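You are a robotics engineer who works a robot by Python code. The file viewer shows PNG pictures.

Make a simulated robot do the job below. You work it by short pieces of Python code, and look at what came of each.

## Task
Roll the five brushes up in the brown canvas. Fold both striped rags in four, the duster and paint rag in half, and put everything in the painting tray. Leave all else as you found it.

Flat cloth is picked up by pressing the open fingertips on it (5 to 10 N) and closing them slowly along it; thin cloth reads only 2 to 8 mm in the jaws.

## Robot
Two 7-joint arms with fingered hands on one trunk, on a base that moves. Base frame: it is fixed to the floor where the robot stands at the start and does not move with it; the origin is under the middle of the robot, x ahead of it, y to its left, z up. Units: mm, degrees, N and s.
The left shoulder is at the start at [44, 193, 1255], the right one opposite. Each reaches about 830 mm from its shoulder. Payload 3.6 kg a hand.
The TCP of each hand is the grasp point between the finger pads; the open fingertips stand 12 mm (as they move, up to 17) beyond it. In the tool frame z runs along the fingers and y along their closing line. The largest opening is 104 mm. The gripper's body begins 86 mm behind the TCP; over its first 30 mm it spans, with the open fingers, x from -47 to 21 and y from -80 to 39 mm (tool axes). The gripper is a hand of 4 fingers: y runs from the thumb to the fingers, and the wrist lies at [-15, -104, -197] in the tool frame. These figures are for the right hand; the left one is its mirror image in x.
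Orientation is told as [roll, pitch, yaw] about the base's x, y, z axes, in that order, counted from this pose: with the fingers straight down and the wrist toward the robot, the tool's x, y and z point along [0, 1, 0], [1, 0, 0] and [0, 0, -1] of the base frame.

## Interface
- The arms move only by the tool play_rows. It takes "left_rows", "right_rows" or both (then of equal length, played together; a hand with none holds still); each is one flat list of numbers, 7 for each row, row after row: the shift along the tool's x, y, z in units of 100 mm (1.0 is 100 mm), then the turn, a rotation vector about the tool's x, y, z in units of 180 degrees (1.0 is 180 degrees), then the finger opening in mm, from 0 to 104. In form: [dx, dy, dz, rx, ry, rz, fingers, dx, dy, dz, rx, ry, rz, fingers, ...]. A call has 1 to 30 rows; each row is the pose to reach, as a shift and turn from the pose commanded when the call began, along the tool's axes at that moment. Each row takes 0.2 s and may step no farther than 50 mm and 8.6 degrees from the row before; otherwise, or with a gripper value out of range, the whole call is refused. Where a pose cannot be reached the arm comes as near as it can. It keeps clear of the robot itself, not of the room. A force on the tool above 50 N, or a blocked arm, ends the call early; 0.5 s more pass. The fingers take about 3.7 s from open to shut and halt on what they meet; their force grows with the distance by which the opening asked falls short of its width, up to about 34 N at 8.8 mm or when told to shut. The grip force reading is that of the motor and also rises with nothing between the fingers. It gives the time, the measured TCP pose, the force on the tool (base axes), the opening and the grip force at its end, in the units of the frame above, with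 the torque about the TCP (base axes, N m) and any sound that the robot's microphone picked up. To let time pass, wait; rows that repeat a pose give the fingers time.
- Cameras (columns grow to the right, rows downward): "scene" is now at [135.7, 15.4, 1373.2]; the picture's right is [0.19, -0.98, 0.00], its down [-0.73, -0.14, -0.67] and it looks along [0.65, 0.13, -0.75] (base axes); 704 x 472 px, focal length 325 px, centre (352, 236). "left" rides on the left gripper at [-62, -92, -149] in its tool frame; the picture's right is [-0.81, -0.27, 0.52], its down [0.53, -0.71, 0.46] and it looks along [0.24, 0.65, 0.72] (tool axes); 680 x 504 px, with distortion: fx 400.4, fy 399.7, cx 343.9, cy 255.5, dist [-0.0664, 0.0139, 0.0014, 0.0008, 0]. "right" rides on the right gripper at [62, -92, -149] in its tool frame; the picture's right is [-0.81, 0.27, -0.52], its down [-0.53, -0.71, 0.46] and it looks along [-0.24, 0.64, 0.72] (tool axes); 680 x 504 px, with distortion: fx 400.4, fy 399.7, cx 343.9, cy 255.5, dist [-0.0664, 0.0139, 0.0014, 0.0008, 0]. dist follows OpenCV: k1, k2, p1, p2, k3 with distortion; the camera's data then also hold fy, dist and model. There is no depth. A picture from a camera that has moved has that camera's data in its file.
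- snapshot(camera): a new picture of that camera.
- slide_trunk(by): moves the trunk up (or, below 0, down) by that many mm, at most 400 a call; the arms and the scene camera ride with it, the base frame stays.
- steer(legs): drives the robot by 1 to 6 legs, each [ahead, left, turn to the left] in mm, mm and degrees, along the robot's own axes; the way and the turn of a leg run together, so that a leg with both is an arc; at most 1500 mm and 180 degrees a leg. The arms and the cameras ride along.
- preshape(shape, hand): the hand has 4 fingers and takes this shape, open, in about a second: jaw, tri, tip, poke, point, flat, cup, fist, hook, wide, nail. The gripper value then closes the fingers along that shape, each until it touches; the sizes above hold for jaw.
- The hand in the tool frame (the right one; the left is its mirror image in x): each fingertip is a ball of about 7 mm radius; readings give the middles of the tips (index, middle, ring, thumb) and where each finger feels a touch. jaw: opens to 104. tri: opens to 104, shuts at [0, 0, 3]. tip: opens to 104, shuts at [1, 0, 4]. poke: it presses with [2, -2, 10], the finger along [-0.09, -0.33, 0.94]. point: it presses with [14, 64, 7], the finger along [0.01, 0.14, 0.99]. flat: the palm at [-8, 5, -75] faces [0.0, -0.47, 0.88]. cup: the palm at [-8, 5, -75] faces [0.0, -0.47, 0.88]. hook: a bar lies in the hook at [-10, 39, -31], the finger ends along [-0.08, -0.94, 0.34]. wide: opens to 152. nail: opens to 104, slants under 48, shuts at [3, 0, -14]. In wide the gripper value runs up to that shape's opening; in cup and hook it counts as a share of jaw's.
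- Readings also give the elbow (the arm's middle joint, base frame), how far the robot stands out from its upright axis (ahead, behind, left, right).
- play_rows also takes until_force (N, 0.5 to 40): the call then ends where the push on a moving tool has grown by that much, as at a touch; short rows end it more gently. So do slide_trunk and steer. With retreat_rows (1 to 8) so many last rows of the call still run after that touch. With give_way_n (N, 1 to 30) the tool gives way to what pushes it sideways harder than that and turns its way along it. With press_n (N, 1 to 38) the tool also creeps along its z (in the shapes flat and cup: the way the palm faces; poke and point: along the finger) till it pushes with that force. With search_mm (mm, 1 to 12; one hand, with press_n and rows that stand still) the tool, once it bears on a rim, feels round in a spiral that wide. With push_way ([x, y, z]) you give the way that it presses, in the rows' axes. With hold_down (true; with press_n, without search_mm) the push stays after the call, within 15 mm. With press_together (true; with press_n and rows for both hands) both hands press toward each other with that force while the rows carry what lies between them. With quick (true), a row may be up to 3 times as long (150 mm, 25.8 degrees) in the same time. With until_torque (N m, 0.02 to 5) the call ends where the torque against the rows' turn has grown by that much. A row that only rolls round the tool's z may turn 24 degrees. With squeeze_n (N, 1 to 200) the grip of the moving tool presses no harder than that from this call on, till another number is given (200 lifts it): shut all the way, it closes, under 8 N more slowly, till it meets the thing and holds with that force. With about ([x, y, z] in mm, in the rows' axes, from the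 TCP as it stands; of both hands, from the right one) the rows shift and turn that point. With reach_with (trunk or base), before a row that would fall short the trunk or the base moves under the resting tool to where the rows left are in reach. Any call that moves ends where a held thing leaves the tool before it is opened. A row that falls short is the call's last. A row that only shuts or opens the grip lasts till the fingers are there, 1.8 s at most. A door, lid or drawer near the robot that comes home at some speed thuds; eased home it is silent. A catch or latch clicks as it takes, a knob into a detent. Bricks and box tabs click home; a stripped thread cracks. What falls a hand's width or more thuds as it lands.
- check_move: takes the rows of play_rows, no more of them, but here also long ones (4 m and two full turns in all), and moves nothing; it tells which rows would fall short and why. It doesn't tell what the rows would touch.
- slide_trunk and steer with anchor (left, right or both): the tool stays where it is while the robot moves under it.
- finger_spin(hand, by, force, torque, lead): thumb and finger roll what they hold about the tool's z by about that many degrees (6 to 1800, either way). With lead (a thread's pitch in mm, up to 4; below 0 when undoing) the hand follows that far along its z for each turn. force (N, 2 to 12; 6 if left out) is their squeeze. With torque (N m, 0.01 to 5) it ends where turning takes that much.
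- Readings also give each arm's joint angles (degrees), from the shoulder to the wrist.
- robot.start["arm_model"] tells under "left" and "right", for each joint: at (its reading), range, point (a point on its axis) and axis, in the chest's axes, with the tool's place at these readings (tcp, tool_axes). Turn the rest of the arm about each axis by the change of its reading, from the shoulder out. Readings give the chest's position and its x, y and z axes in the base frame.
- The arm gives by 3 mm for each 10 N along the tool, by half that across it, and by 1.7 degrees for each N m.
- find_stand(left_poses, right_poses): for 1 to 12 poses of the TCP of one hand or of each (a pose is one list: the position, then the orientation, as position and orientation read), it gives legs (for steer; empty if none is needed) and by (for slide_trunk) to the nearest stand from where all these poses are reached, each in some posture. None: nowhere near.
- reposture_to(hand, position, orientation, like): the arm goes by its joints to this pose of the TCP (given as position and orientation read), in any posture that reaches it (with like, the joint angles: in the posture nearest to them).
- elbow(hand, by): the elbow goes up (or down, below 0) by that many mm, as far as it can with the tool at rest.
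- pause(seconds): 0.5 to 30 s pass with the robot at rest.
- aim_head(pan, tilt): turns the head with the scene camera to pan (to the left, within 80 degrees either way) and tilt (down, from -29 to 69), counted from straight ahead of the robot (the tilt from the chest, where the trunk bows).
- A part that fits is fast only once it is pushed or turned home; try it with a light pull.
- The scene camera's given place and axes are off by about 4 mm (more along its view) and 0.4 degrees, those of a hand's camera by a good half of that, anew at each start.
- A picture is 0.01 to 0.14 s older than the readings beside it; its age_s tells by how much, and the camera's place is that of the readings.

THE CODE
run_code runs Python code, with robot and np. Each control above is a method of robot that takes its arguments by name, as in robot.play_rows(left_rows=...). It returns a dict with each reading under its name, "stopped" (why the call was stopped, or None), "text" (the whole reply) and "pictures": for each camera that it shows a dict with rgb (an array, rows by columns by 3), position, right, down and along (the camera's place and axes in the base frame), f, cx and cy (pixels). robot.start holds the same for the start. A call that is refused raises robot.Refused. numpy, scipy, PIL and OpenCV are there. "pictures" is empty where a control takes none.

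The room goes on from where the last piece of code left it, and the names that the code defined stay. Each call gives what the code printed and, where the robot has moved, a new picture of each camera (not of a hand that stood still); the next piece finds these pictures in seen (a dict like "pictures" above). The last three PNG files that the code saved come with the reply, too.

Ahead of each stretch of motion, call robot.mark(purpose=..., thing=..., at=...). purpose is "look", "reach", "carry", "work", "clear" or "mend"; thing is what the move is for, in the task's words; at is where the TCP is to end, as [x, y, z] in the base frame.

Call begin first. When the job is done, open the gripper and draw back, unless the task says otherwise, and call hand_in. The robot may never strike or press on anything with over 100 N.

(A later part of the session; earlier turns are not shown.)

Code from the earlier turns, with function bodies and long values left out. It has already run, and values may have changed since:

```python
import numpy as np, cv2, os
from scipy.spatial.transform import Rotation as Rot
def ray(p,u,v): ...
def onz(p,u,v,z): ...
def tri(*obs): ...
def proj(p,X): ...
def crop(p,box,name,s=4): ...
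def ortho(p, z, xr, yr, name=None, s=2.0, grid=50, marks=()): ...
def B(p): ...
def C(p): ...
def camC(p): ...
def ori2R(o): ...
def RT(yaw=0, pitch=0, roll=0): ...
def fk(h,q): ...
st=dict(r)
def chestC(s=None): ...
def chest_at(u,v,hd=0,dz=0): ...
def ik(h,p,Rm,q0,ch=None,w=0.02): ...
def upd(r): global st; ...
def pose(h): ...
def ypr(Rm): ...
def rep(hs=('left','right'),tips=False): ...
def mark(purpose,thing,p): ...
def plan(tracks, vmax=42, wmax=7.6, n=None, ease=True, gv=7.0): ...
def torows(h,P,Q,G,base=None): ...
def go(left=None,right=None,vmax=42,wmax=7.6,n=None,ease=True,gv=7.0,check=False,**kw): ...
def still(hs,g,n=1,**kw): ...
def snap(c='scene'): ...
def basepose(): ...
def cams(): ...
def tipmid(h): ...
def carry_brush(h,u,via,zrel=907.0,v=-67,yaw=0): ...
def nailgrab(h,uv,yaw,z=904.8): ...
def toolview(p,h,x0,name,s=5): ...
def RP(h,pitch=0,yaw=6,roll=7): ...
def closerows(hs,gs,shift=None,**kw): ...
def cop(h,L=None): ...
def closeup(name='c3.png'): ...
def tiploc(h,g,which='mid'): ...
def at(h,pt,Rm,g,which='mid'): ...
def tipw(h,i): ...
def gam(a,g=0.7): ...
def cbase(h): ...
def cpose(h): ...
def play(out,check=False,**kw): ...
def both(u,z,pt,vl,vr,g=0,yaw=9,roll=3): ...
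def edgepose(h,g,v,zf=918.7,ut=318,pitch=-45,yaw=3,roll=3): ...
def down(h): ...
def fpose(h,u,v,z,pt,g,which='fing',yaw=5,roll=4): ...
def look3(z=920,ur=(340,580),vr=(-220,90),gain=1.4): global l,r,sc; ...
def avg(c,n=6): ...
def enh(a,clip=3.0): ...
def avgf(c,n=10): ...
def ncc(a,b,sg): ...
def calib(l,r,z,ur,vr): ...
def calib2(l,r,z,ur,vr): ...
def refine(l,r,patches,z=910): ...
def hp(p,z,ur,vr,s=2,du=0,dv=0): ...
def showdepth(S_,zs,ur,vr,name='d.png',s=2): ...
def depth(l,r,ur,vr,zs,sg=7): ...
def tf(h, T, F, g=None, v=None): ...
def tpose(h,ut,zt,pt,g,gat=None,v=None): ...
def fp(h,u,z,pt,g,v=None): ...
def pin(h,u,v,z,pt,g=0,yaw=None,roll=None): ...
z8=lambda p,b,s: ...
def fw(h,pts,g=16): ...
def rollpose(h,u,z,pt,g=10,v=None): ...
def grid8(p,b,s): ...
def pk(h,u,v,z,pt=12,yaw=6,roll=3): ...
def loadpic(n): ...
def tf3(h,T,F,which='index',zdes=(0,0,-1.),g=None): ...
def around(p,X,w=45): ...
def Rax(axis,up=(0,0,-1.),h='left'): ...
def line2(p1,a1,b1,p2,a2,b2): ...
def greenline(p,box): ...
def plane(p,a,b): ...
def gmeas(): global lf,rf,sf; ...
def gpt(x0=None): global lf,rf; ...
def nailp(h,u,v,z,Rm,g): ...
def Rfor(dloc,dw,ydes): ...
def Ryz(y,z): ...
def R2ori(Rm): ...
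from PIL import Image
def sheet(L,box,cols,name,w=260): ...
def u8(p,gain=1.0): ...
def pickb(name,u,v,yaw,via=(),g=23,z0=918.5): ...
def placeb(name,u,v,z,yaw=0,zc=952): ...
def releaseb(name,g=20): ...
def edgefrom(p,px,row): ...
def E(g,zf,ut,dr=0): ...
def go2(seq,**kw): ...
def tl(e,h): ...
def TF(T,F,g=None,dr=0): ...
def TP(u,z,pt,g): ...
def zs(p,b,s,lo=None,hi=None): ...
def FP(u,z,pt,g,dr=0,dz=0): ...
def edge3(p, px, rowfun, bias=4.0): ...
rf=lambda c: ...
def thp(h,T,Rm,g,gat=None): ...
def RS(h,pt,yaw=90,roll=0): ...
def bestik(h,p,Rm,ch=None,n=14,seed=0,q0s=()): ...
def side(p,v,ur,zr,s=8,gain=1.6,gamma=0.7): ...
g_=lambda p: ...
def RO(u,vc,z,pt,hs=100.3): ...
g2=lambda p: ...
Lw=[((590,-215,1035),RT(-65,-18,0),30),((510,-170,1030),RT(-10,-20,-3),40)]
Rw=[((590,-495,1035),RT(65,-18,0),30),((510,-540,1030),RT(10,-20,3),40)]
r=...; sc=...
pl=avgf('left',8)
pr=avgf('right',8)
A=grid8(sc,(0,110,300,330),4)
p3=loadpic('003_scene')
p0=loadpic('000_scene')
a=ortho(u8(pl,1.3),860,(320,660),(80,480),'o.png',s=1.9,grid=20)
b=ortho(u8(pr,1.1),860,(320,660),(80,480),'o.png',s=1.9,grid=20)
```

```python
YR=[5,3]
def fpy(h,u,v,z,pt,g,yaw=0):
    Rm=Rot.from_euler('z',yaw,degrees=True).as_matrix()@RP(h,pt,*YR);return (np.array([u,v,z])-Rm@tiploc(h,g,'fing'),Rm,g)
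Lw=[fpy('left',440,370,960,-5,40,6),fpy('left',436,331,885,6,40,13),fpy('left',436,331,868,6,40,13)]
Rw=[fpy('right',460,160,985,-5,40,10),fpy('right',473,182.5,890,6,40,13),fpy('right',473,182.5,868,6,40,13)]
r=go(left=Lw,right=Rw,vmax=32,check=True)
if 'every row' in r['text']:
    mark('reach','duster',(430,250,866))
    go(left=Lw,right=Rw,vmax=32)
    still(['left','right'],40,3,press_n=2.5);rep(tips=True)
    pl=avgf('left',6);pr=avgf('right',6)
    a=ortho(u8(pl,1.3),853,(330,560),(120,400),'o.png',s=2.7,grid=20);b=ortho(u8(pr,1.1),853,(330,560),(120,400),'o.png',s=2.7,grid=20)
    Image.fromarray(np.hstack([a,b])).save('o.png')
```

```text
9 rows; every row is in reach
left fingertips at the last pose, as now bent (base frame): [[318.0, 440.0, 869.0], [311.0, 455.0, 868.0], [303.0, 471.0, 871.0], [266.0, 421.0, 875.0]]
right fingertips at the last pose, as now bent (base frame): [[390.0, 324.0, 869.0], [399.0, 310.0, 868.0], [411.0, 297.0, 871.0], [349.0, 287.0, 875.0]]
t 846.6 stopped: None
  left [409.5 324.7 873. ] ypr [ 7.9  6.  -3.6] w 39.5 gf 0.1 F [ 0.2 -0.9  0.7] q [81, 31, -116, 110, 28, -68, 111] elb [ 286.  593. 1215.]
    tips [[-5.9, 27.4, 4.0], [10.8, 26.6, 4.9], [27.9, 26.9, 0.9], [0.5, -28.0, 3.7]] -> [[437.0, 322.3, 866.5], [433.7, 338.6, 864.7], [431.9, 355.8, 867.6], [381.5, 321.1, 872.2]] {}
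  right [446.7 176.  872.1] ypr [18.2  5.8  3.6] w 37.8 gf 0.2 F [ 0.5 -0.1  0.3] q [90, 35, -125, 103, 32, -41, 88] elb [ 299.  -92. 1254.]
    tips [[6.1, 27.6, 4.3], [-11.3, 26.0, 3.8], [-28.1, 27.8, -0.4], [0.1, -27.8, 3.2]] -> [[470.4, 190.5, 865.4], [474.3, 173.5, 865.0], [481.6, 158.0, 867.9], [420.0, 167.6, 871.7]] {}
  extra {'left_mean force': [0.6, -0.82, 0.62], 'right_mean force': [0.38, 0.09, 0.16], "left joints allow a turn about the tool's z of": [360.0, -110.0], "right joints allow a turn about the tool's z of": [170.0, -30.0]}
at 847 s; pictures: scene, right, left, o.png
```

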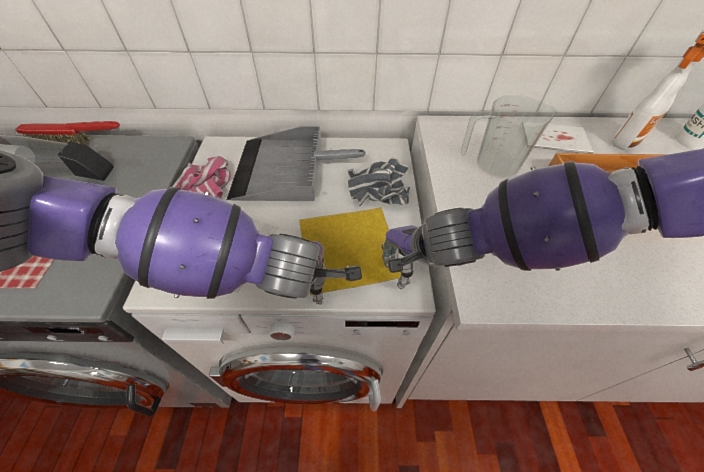

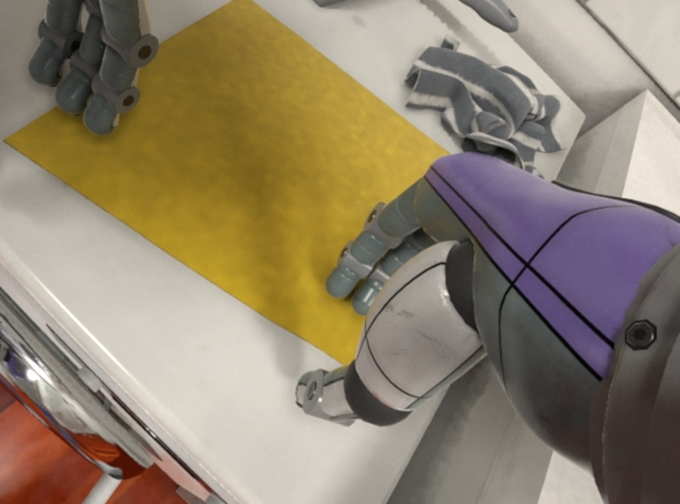

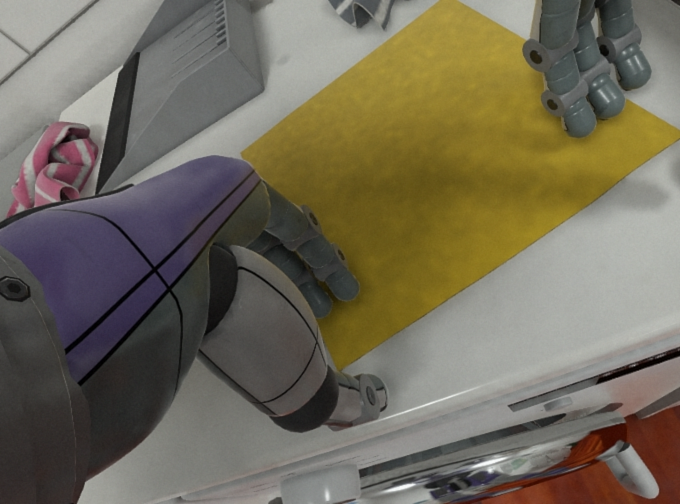

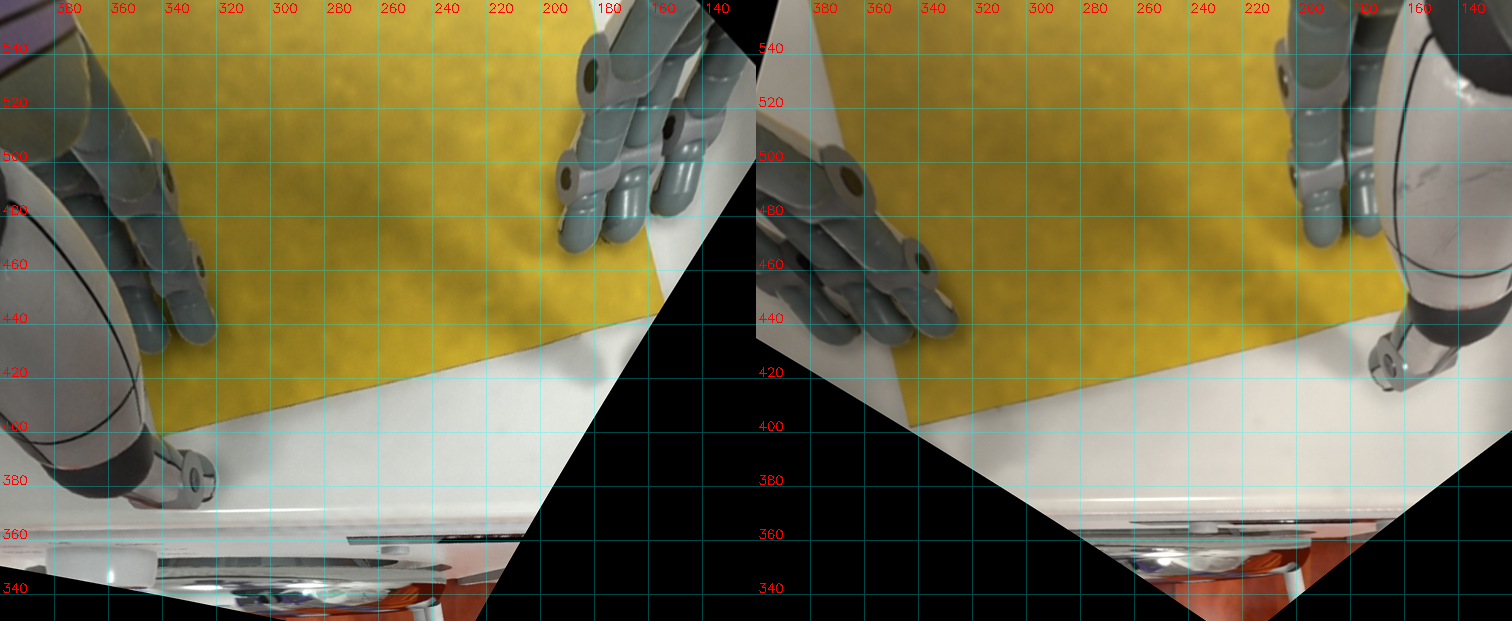

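```python
go(left=[fpy('left',435,331,857.5,6,40,13)],right=[fpy('right',472,182.5,857.5,6,40,13)],n=2,ease=False,until_force=2.5);rep(tips=True)
```

```text
STOPPED stopped in row 2 (left hand): the force on the tool changed by as much as was asked; the commanded pose now lies on the row's line, as far along as the tool got
t 847.9 stopped: stopped in row 2 (left hand): the force on the tool changed by as much as was asked; the commanded pose now lies on the row's line, as far along as the tool got
  left [409.2 324.5 865.9] ypr [ 7.9  5.9 -3.5] w 39.9 gf 0.1 F [ 0.2 -0.7  1.1] q [80, 31, -116, 109, 27, -68, 111] elb [ 285.  591. 1210.]
    tips [[-5.9, 27.4, 4.0], [10.1, 26.8, 4.4], [27.9, 26.9, 0.9], [0.5, -28.0, 3.7]] -> [[436.7, 322.2, 859.5], [433.8, 337.9, 858.2], [431.7, 355.7, 860.5], [381.2, 320.9, 865.1]] {}
  right [446.  177.4 866.5] ypr [17.7  6.2  3.7] w 38.8 gf 0.1 F [ 0.3 -0.3  1. ] q [89, 35, -124, 102, 32, -41, 88] elb [ 300.  -89. 1250.]
    tips [[6.1, 27.6, 4.3], [-11.5, 27.4, 3.9], [-28.1, 27.8, -0.4], [0.1, -27.8, 3.2]] -> [[469.8, 191.7, 859.6], [474.9, 174.8, 858.9], [480.8, 159.0, 862.1], [419.3, 169.2, 866.3]] {}
  extra {"left joints allow a turn about the tool's z of": [360.0, -110.0], "right joints allow a turn about the tool's z of": [160.0, -30.0], 'stopped in row 2 (left hand)': "the force on the tool changed by as much as was asked; the commanded pose now lies on the row's line, as far along as the tool got"}
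at 848 s; pictures: scene, right, left
```

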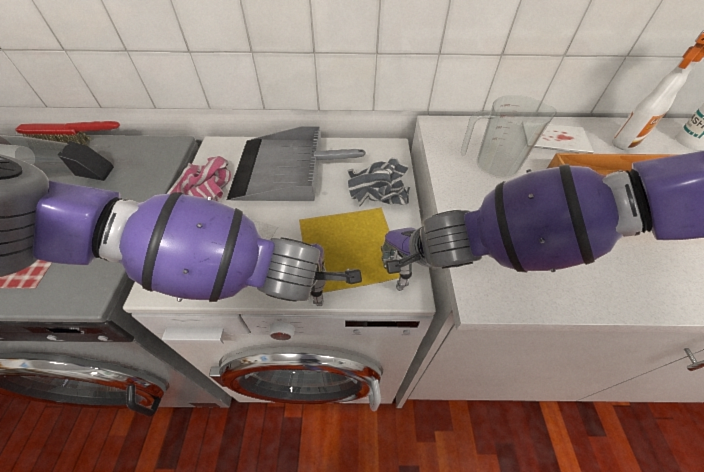

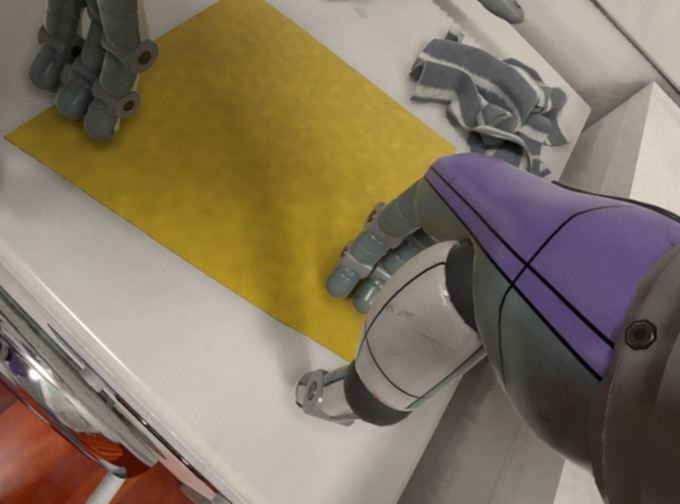

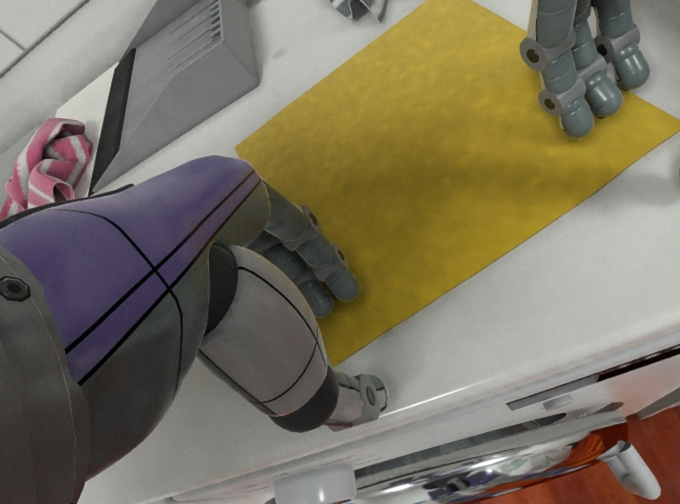

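```python
YR=[6,1.5]
mark('work','duster',(355,250,865))
Lw=[fpy('left',434,331,857.4,6,40,13),fpy('left',382,326,857.4,6,40,0)]
Rw=[fpy('right',470,182,857.6,6,40,13),fpy('right',381,173,857.6,6,40,0)]
go(left=Lw,right=Rw,vmax=7);rep(tips=True)
pl=avgf('left',6);pr=avgf('right',6);sc=avgf('scene',4)
a=ortho(u8(pl,1.3),851,(320,560),(120,400),'o.png',s=2.7,grid=20);b=ortho(u8(pr,1.1),851,(320,560),(120,400),'o.png',s=2.7,grid=20)
Image.fromarray(np.hstack([a,b])).save('o.png')
```

```text
t 851.4 stopped: None
  left [356.1 326.6 865.3] ypr [-5.9  5.6 -2.1] w 40.2 gf 0.0 F [ 1.2 -0.6  4.2] q [80, 35, -121, 119, 20, -66, 105] elb [ 276.  610. 1212.]
    tips [[-5.9, 27.4, 4.0], [11.0, 26.9, 4.8], [27.9, 26.9, 0.9], [0.5, -28.0, 3.7]] -> [[382.2, 317.8, 858.9], [383.3, 334.7, 857.5], [385.4, 351.6, 860.8], [328.0, 329.9, 864.3]] {}
  right [355.1 171.4 865.4] ypr [6.4 5.6 1.9] w 39.9 gf 0.1 F [1.6 0.4 4.3] q [80, 39, -122, 121, 18, -66, 106] elb [ 277. -110. 1216.]
    tips [[6.1, 27.6, 4.3], [-11.5, 27.4, 3.9], [-28.1, 27.8, -0.4], [0.1, -27.8, 3.2]] -> [[381.3, 180.7, 858.6], [383.1, 163.1, 858.5], [385.7, 146.6, 862.2], [327.3, 168.5, 864.9]] {}
  extra {"left joints allow a turn about the tool's z of": [70.0, -100.0], "right joints allow a turn about the tool's z of": [100.0, -360.0]}
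at 852 s; pictures: scene, right, left, o.png
```

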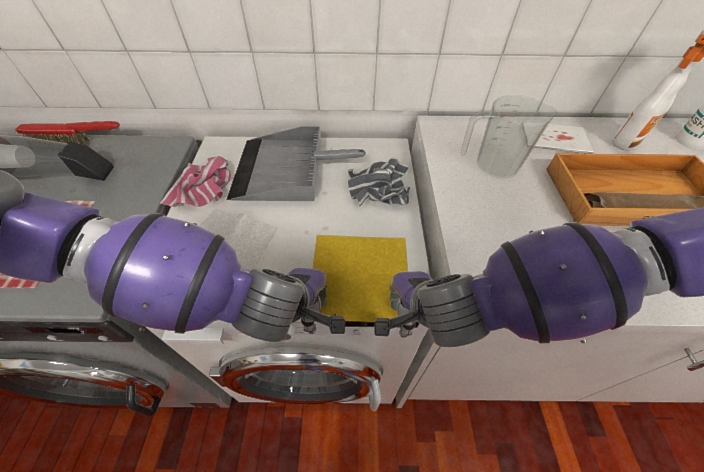

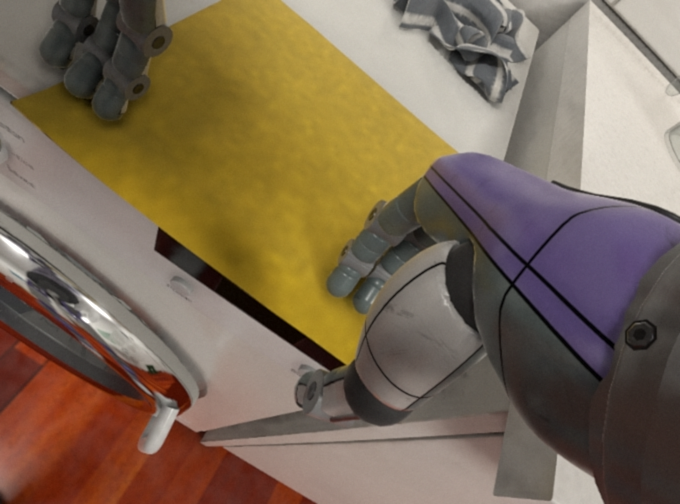

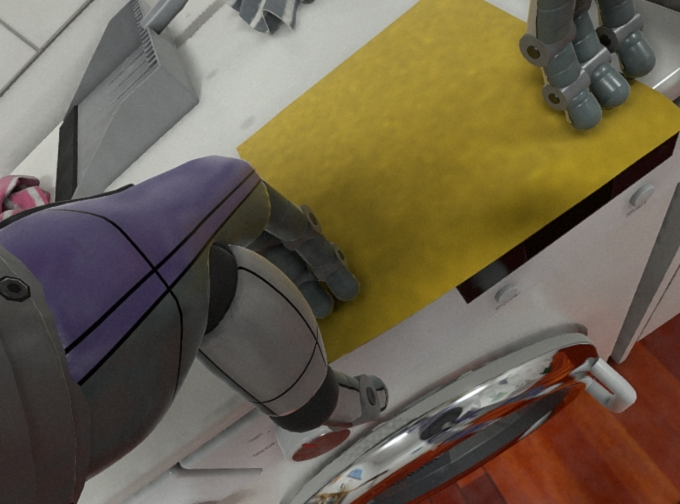

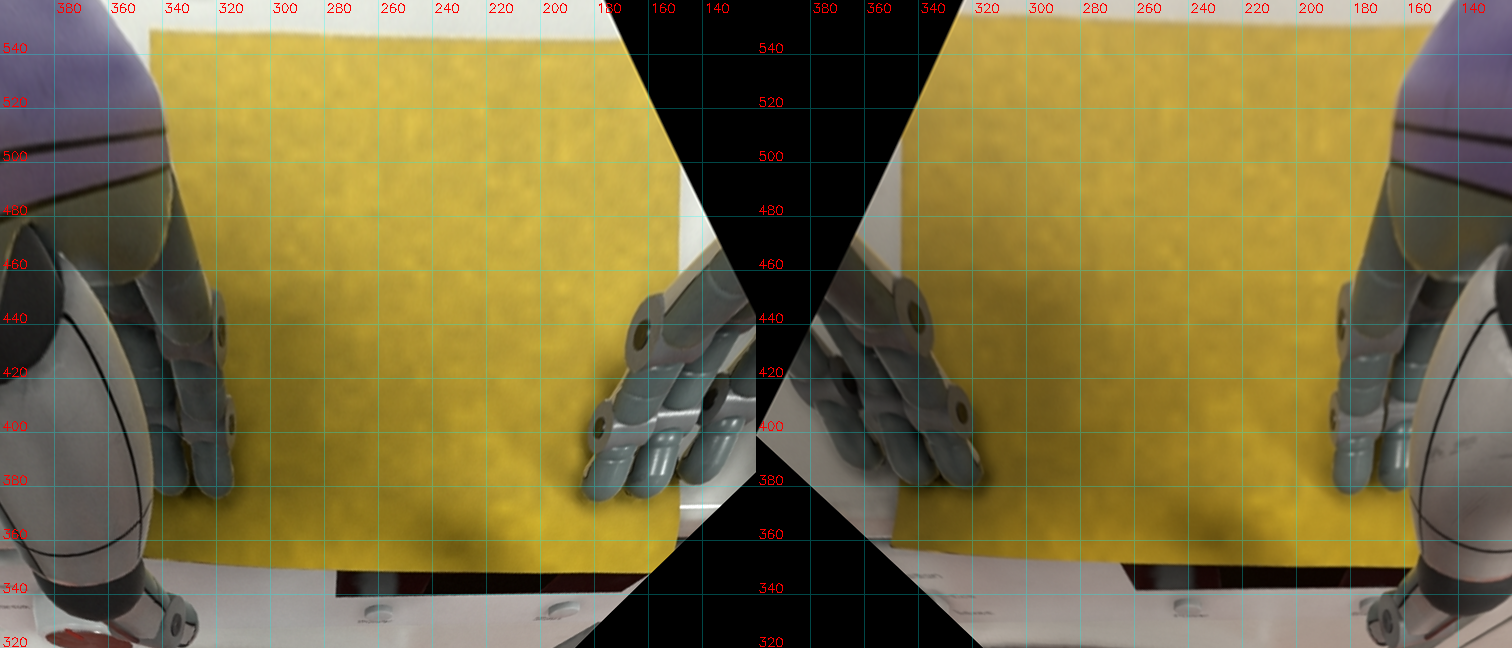

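```python
VL,VR=326,173
def EP(g,zf,ut): return dict(left=edgepose('left',g,VL,zf,ut,-45,5,2),right=edgepose('right',g,VR,zf,ut,-45,5,2))
seq=[dict(left=fpy('left',382,326,858,-32,40),right=fpy('right',381,173,858,-32,40)),EP(26,858,353.5),EP(17,858.5,356.5)]
r=go2(seq+[EP(0,862,354)],vmax=12,gv=5,check=True)
if 'every row' in r['text']:
    mark('reach','duster',EP(0,862,354)['left'][0])
    go2(seq,vmax=12,gv=5);rep(tips=True)
    pl=avgf('left',3);pr=avgf('right',3)
    Image.fromarray(np.hstack([grid8(pl,(280,180,680,440),2),grid8(pr,(40,180,440,440),2)])).save('a.png')
```

```text
15 rows; every row is in reach
left fingertips at the last pose, as now bent (base frame): [[263.0, 417.0, 877.0], [260.0, 434.0, 878.0], [253.0, 450.0, 881.0], [223.0, 416.0, 839.0]]
right fingertips at the last pose, as now bent (base frame): [[305.0, 287.0, 878.0], [312.0, 272.0, 878.0], [316.0, 255.0, 882.0], [271.0, 265.0, 839.0]]
t 854.5 stopped: None
  left [364.8 325.7 852.2] ypr [ -6.9 -44.3   2.6] w 18.2 gf 12.7 F [ 1.6 -0.8  1.7] q [50, 30, -122, 103, -52, -94, 120] elb [ 200.  588. 1090.]
    tips [[-6.7, 9.0, 2.2], [11.8, 12.9, 1.1], [28.0, 12.2, 0.3], [-0.6, -5.0, -1.2]] -> [[372.1, 318.2, 856.7], [375.8, 336.3, 860.8], [376.2, 352.5, 861.4], [360.4, 325.6, 849.5]] {}
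  right [364.8 173.  851.5] ypr [  6.9 -44.4  -2.8] w 16.4 gf 0.1 F [ 0.5 -0.1 -0.1] q [49, 33, -121, 104, -53, -95, 121] elb [ 205.  -84. 1093.]
    tips [[5.4, 14.9, 3.9], [-10.7, 15.0, 3.8], [-27.1, 14.5, 0.2], [0.2, -13.9, 2.5]] -> [[377.6, 179.8, 859.0], [379.0, 163.8, 859.7], [377.5, 147.3, 862.4], [356.6, 172.1, 840.0]] {}
  extra {"left joints allow a turn about the tool's z of": [290.0, -120.0], "right joints allow a turn about the tool's z of": [130.0, -290.0]}
at 856 s; pictures: scene, right, left, a.png
```

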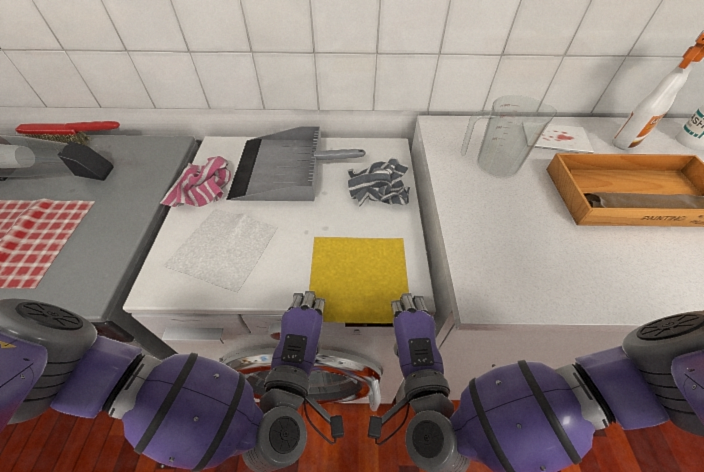

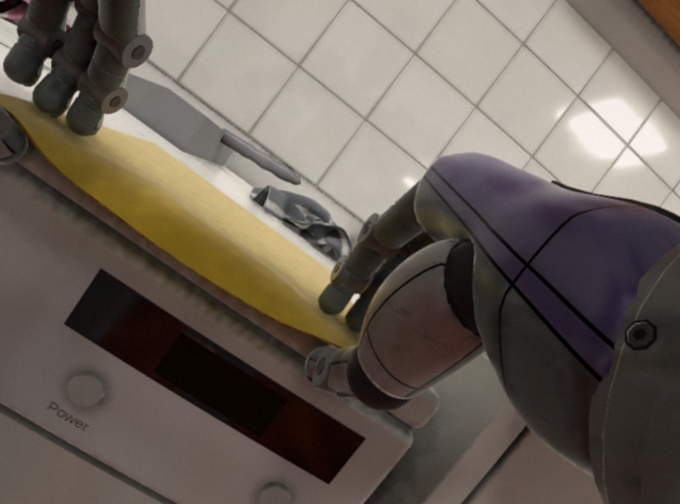

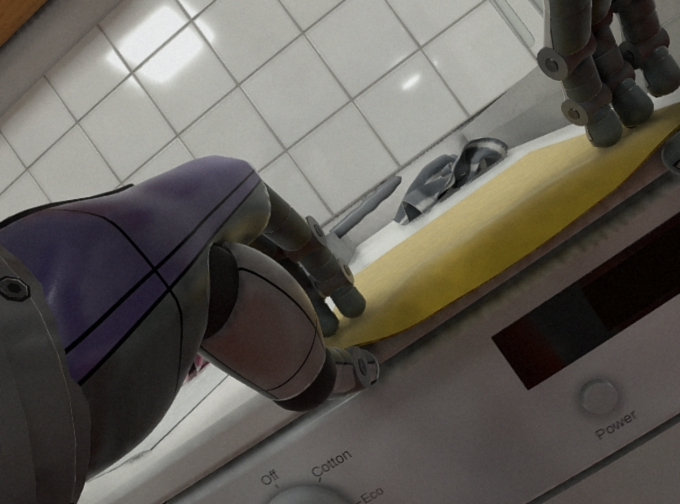

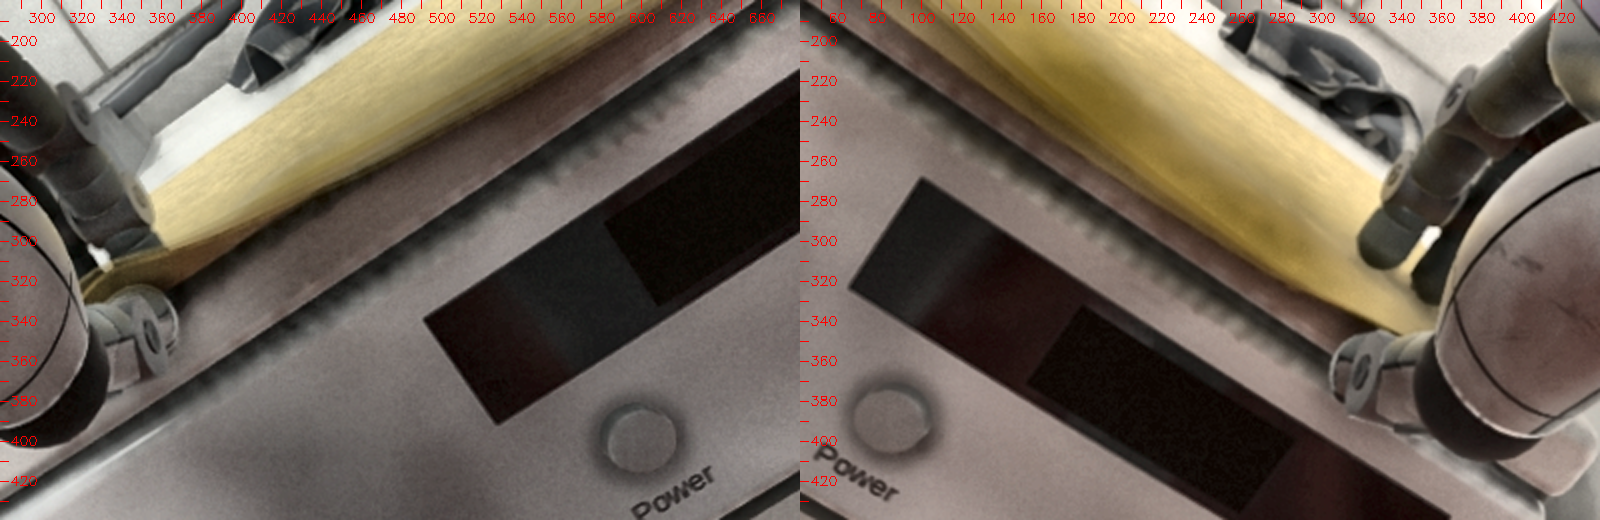

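```python
go2([EP(0,862.5,354)],n=4,ease=False,squeeze_n=20);still(['left','right'],0,3);rep(tips=True)
YR=[5,2]
def PN(u,z,pt,vl=None,vr=None,g=0): return dict(left=pin('left',u,VL if vl is None else vl,z,pt,g),right=pin('right',u,VR if vr is None else vr,z,pt,g))
seq=[PN(372,885,-42),PN(430,960,-30),PN(480,1050,-20),PN(492,1165,-18)]
r=go2(seq,vmax=26,check=True)
if 'every row' in r['text']:
    mark('carry','duster',(492,250,1167))
    go2(seq,vmax=26);rep()
    sc=avgf('scene',6);pl=avgf('left',3);pr=avgf('right',3)
    Image.fromarray(grid8(sc,(260,70,460,270),5)).save('b.png')
```

```text
t 858.0 stopped: None
  left [357.  325.8 860.6] ypr [ -7.5 -44.6   3.3] w 0.0 gf 19.8 F [ 1.6 -1.7  0.8] q [49, 32, -120, 106, -54, -94, 117] elb [ 194.  593. 1088.]
    tips [[-6.3, 3.3, 4.4], [11.5, 1.5, 4.2], [28.4, 0.2, -0.2], [0.9, -6.2, 2.6]] -> [[361.9, 319.0, 859.5], [362.1, 336.9, 859.1], [359.6, 354.0, 862.0], [354.6, 327.1, 854.4]] {}
  right [357.8 173.1 859.8] ypr [  6.9 -44.9  -2.8] w 3.5 gf 20.3 F [0.1 0.9 0. ] q [48, 34, -120, 106, -55, -95, 119] elb [ 198.  -89. 1092.]
    tips [[5.1, 8.3, 4.8], [-11.3, 6.3, 2.4], [-28.2, 4.1, -0.3], [0.1, -2.2, -0.1]] -> [[366.6, 179.1, 862.1], [364.9, 162.5, 862.9], [362.9, 145.4, 863.9], [356.1, 173.0, 858.3]] {}
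  extra {'left_mean force': [1.95, -1.0, 0.68], 'right_mean force': [-0.04, 0.99, -0.11], "left joints allow a turn about the tool's z of": [290.0, -120.0], "right joints allow a turn about the tool's z of": [130.0, -290.0]}
15 rows; every row is in reach
left fingertips at the last pose, as now bent (base frame): [[373.0, 455.0, 1166.0], [367.0, 473.0, 1165.0], [361.0, 488.0, 1168.0], [362.0, 460.0, 1164.0]]
right fingertips at the last pose, as now bent (base frame): [[421.0, 324.0, 1168.0], [425.0, 307.0, 1168.0], [429.0, 290.0, 1170.0], [412.0, 315.0, 1168.0]]
t 861.6 stopped: None
  left [ 489.6  326.9 1168.4] ypr [ -5.  -18.4  -0.4] w 0.0 gf 20.3 F [ 0.8 -1.6  0.6] q [97, 42, -86, 127, 37, -82, 82] elb [ 273.  640. 1307.]
  right [ 489.6  173.9 1168.9] ypr [  5.3 -18.1   0.3] w 3.1 gf 19.6 F [ 0.3  0.4 -0.3] q [98, 47, -87, 129, 38, -82, 82] elb [ 271. -140. 1312.]
  extra {"left joints allow a turn about the tool's z of": [230.0, -100.0], "right joints allow a turn about the tool's z of": [90.0, -240.0]}
at 862 s; pictures: scene, right, left, b.png
```

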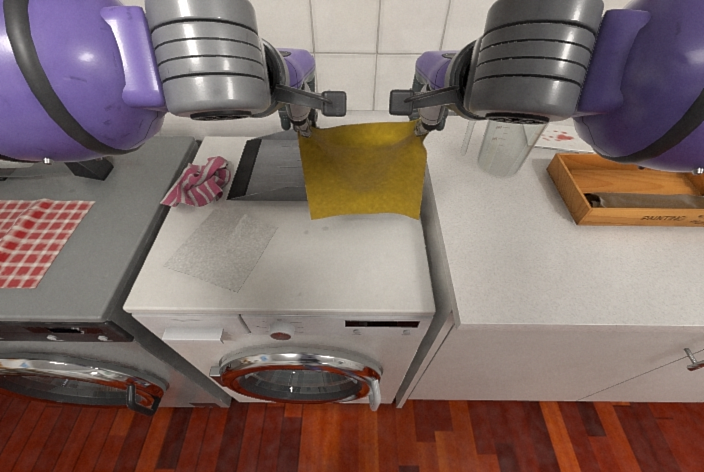

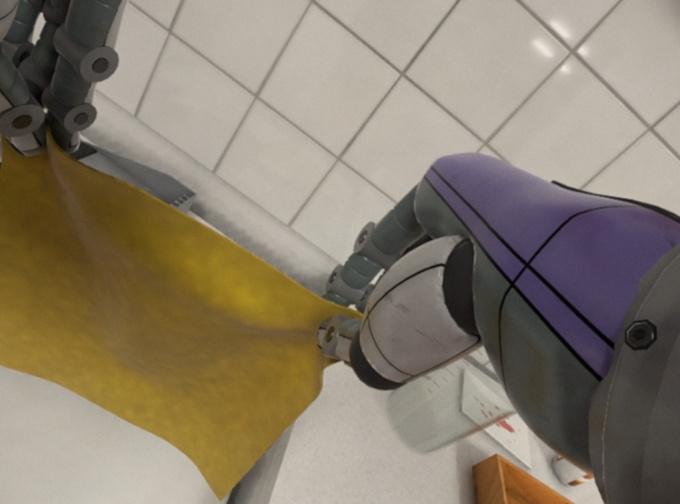

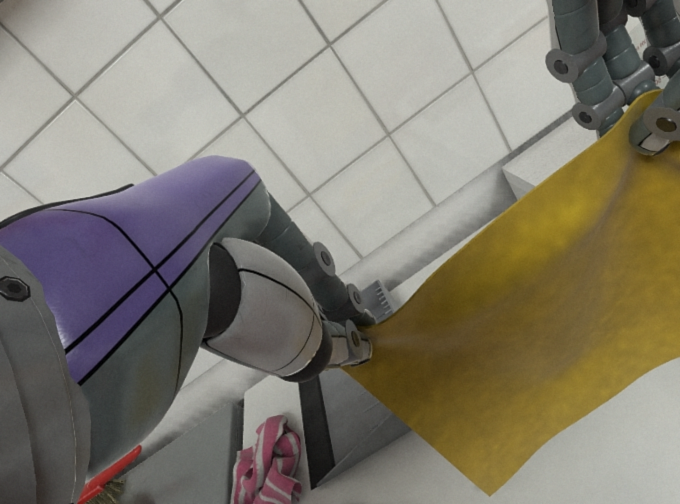

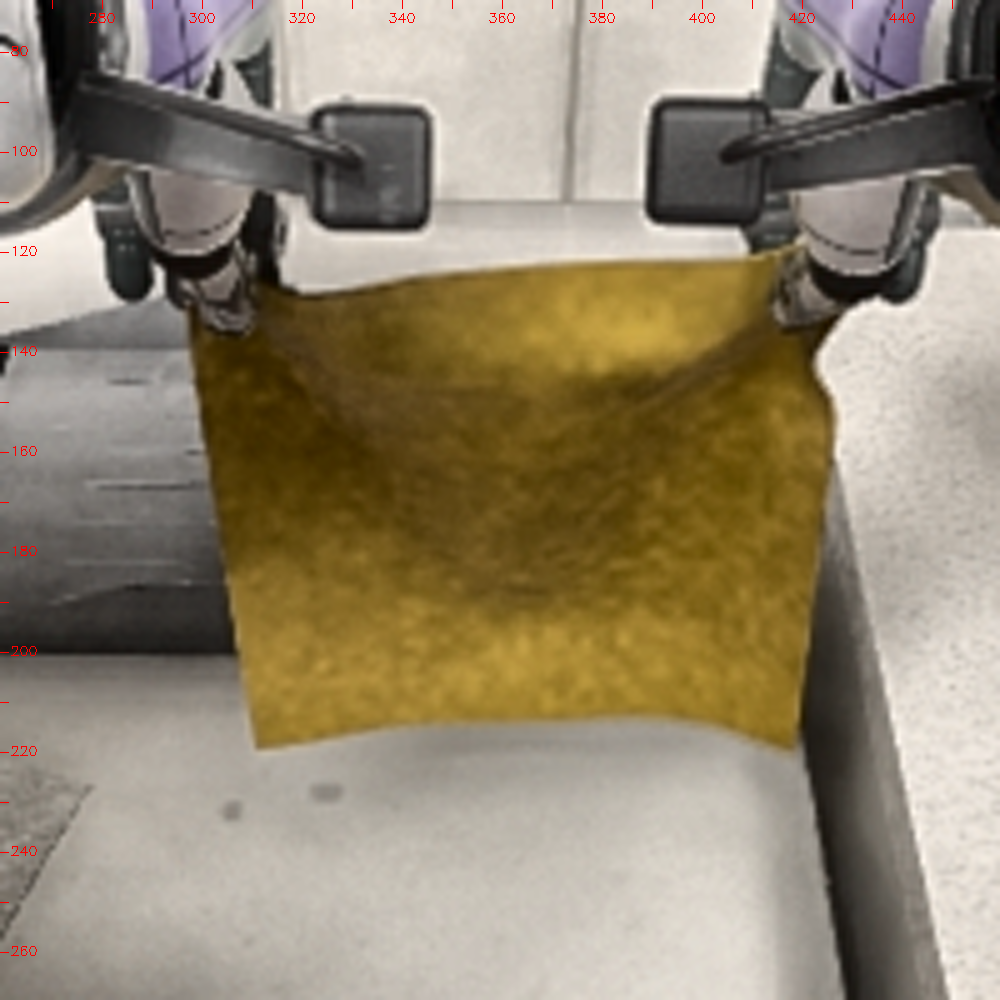

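```python
p=snap('scene')
from PIL import Image
Image.fromarray(p['rgb']).save('s.png')
print(basepose())
```

```text
(np.float64(22.8), np.float64(255.5), 1.1)
at 862 s; pictures: s.png
```

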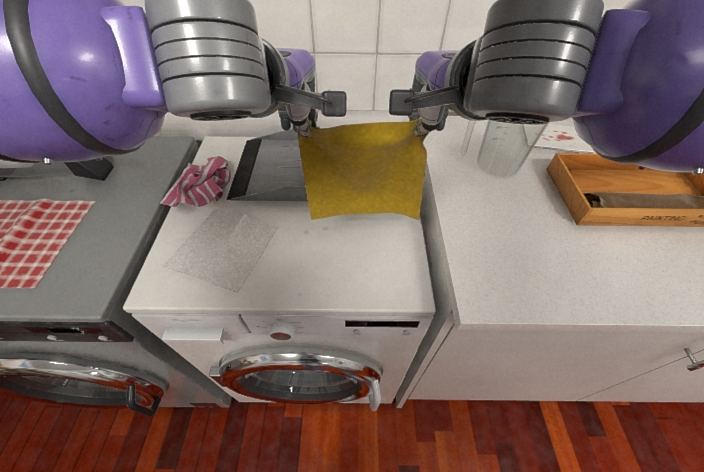

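```python
rep(tips=True)
print([ (k,v) for k,v in st.items() if 'stand' in k or 'chest' in k or 'trunk' in k or 'robot' in k])
```

```text
t 861.6 stopped: None
  left [ 489.6  326.9 1168.4] ypr [ -5.  -18.4  -0.4] w 0.0 gf 20.3 F [ 0.8 -1.6  0.6] q [97, 42, -86, 127, 37, -82, 82] elb [ 273.  640. 1307.]
    tips [[-6.3, 3.3, 4.4], [11.5, 1.5, 4.2], [28.4, 0.2, -0.2], [0.7, -4.5, 2.9]] -> [[493.5, 320.2, 1165.3], [493.3, 338.1, 1164.8], [492.2, 355.2, 1168.5], [486.3, 327.9, 1164.2]] {}
  right [ 489.6  173.9 1168.9] ypr [  5.3 -18.1   0.3] w 3.1 gf 19.6 F [ 0.3  0.4 -0.3] q [98, 47, -87, 129, 38, -82, 82] elb [ 271. -140. 1312.]
    tips [[5.8, 8.5, 4.7], [-11.3, 6.3, 2.4], [-27.6, 3.0, -0.1], [0.1, -2.2, -0.1]] -> [[498.6, 180.5, 1167.1], [497.4, 163.2, 1168.5], [495.0, 146.6, 1169.8], [487.5, 173.8, 1168.3]] {}
  extra {"left joints allow a turn about the tool's z of": [230.0, -100.0], "right joints allow a turn about the tool's z of": [90.0, -240.0]}
[('trunk travel left (down, up)', [-532.0, 4.0]), ('robot x, y, heading', [-56.0, 250.3, 18.8]), ('stands out', [500.0, 260.0, 440.0, 460.0]), ('chest position', [-69.3, 245.9, 1312.0]), ('chest axes', [[0.937, 0.3203, -0.1391], [-0.3235, 0.9462, 0.0], [0.1316, 0.045, 0.9903]])]
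at 862 s; pictures: none, as the robot has not moved
```

```python
def drive(u,v,hd=None,**kw):
    bu,bv,bh=basepose();t=0 if hd is None else hd-bh
    a=np.radians(bh+t/2);d=np.array([u-bu,v-bv])
    leg=[float(d@[np.cos(a),np.sin(a)]),float(d@[-np.sin(a),np.cos(a)]),float(t)]
    r=upd(robot.steer(legs=[leg],**kw));print(leg,r['stopped'],basepose());return r
mark('carry','duster',[595,-334,1168])
drive(128,-330,0)
rep()
```

```text
[99.57484290990867, -586.4828562366226, -1.1] None (np.float64(119.4), np.float64(-321.9), -0.2)
t 868.2 stopped: None
  left [ 592.9 -264.  1168.9] ypr [ -6.6 -18.5  -0.4] w 0.0 gf 20.0 F [ 0.8 -1.9  0.8] q [97, 42, -86, 127, 37, -82, 82] elb [ 384.   56. 1307.]
  right [ 589.3 -417.3 1168.5] ypr [  3.7 -18.1   0.3] w 3.1 gf 20.3 F [0.6 0.9 0.1] q [98, 47, -87, 129, 38, -82, 82] elb [ 362. -724. 1312.]
at 868 s; pictures: scene, right, left
```

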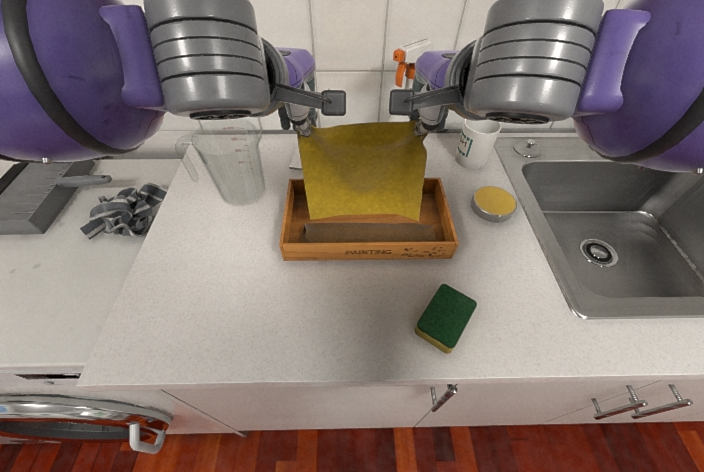

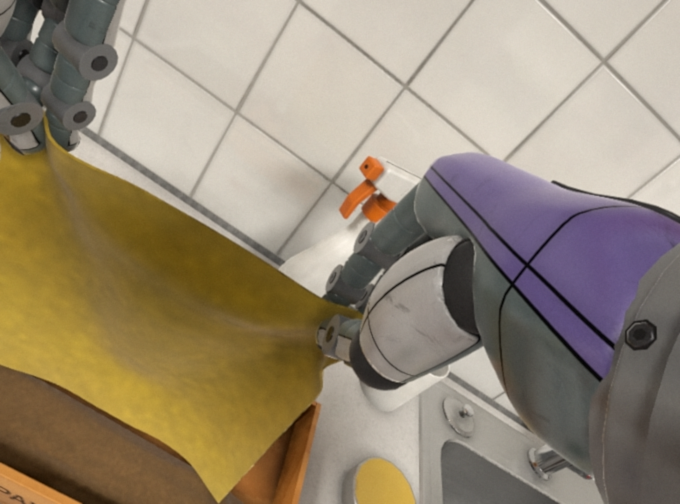

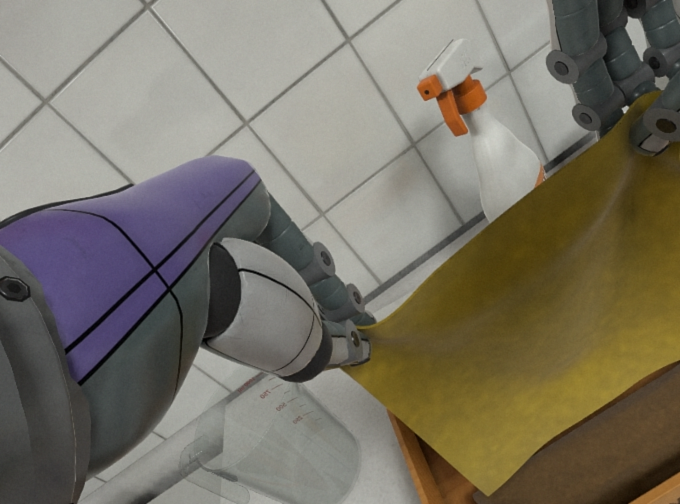

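```python
ps=avgf('scene',6);pl=avgf('left',4);pr=avgf('right',4)
Image.fromarray(grid8(ps,(260,100,480,280),5)).save('a.png')
print('left corner',tri((ps,310.5,220),(pl,489,496)))
print('right corner',tri((ps,419.5,220),(pr,219,503)))
for x,y in[(281,244),(458,241),(289,180),(441,178)]: print(onz(ps,x,y,962).round(1))
print(tri((pl,430,90),(pr,367,165)))
```

```text
left corner (array([ 585.4, -252.1,  984.4]), [0.7, 0.7])
right corner (array([ 582.5, -443.6,  986.2]), [1.4, 1.4])
[ 549.3 -199.7  962. ]
[ 553.9 -513.8  962. ]
[ 715.  -195.2  962. ]
[ 719.1 -512.4  962. ]
(array([ 783.9, -399.9, 1175. ]), [2.3, 2.3])
at 868 s; pictures: a.png
```

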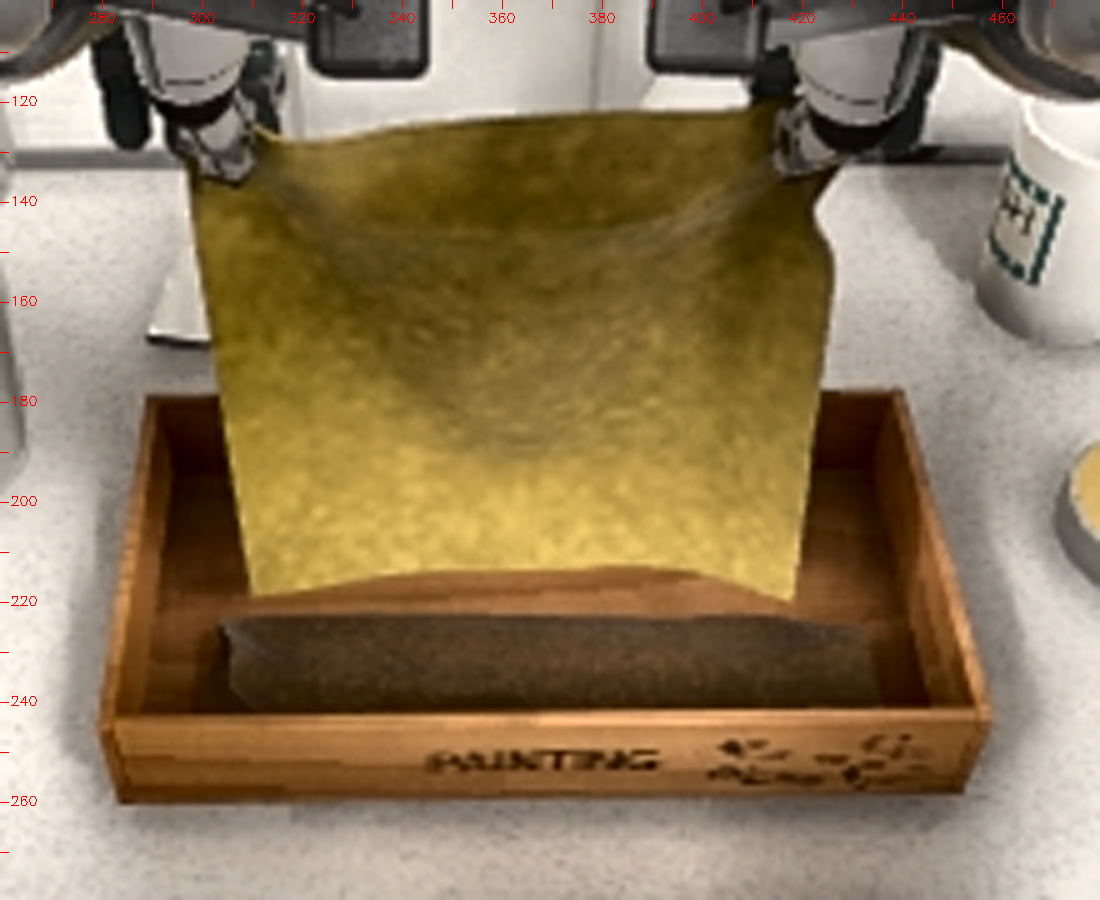

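```python
VL,VR=-252,-405
mark('work','duster',[700,-328,1018])
seq=[PN(626,1150,-18),PN(636,1120,-16),PN(638,1101,-15),PN(652,1086,-15),PN(678,1056,-15),PN(699,1018,-18)]
r=go2(seq,vmax=16,check=True)
if 'every row' in r['text']:
    go2(seq,vmax=16);rep()
```

```text
14 rows; every row is in reach
left fingertips at the last pose, as now bent (base frame): [[747.0, -33.0, 1018.0], [741.0, -15.0, 1017.0], [735.0, 0.0, 1021.0], [737.0, -28.0, 1016.0]]
right fingertips at the last pose, as now bent (base frame): [[795.0, -164.0, 1020.0], [798.0, -181.0, 1020.0], [802.0, -198.0, 1022.0], [786.0, -173.0, 1020.0]]
t 871.7 stopped: None
  left [ 697.5 -252.1 1020.8] ypr [ -5.5 -18.   -0.2] w 0.0 gf 19.8 F [ 0.6 -1.4  1. ] q [82, 35, -93, 98, 20, -59, 80] elb [ 395.   23. 1234.]
  right [ 697.7 -404.6 1020.9] ypr [  5.3 -18.    0.4] w 3.1 gf 20.2 F [0.5 0.3 0. ] q [83, 36, -94, 98, 21, -58, 80] elb [ 388. -675. 1237.]
  extra {"left joints allow a turn about the tool's z of": [50.0, -130.0], "right joints allow a turn about the tool's z of": [140.0, -40.0]}
at 872 s; pictures: scene, right, left
```

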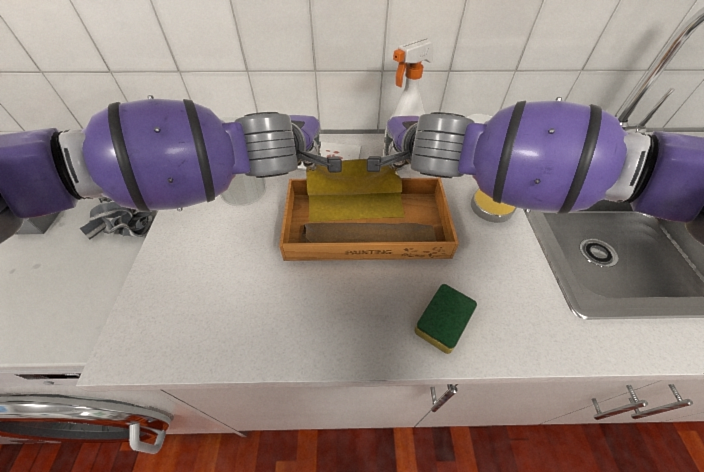

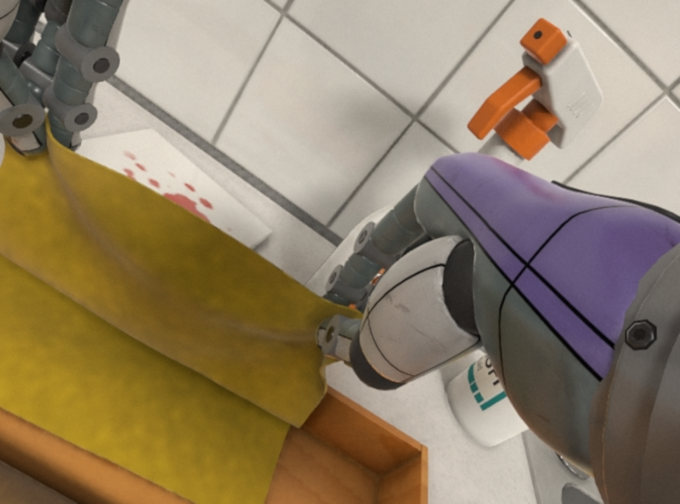

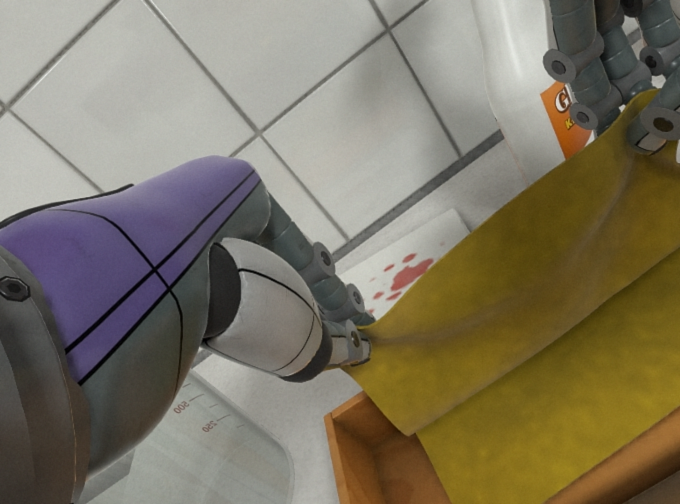

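```python
ps=avgf('scene',8);pl=avgf('left',6);pr=avgf('right',6)
Image.fromarray(grid8(ps,(270,140,470,270),6)).save('a.png')
Image.fromarray(side(pr,-432,(590,740),(900,1040),s=6)).save('b.png')
Image.fromarray(side(pl,-240,(590,740),(900,1040),s=6)).save('c.png')
print(tri((pr,299,428),(ps,402.5,193)),tri((pl,410,436),(ps,307,194)))
print(onz(ps,309.5,220,918),onz(ps,403,218,918))
```

```text
(array([ 713.9, -436.3,  924.5]), [0.4, 0.4]) (array([ 686.4, -235.8,  947. ]), [3.0, 3.0])
[ 643.08488514 -238.65162047  918.        ] [ 647.24378747 -430.96664651  918.        ]
at 872 s; pictures: a.png, b.png, c.png
```

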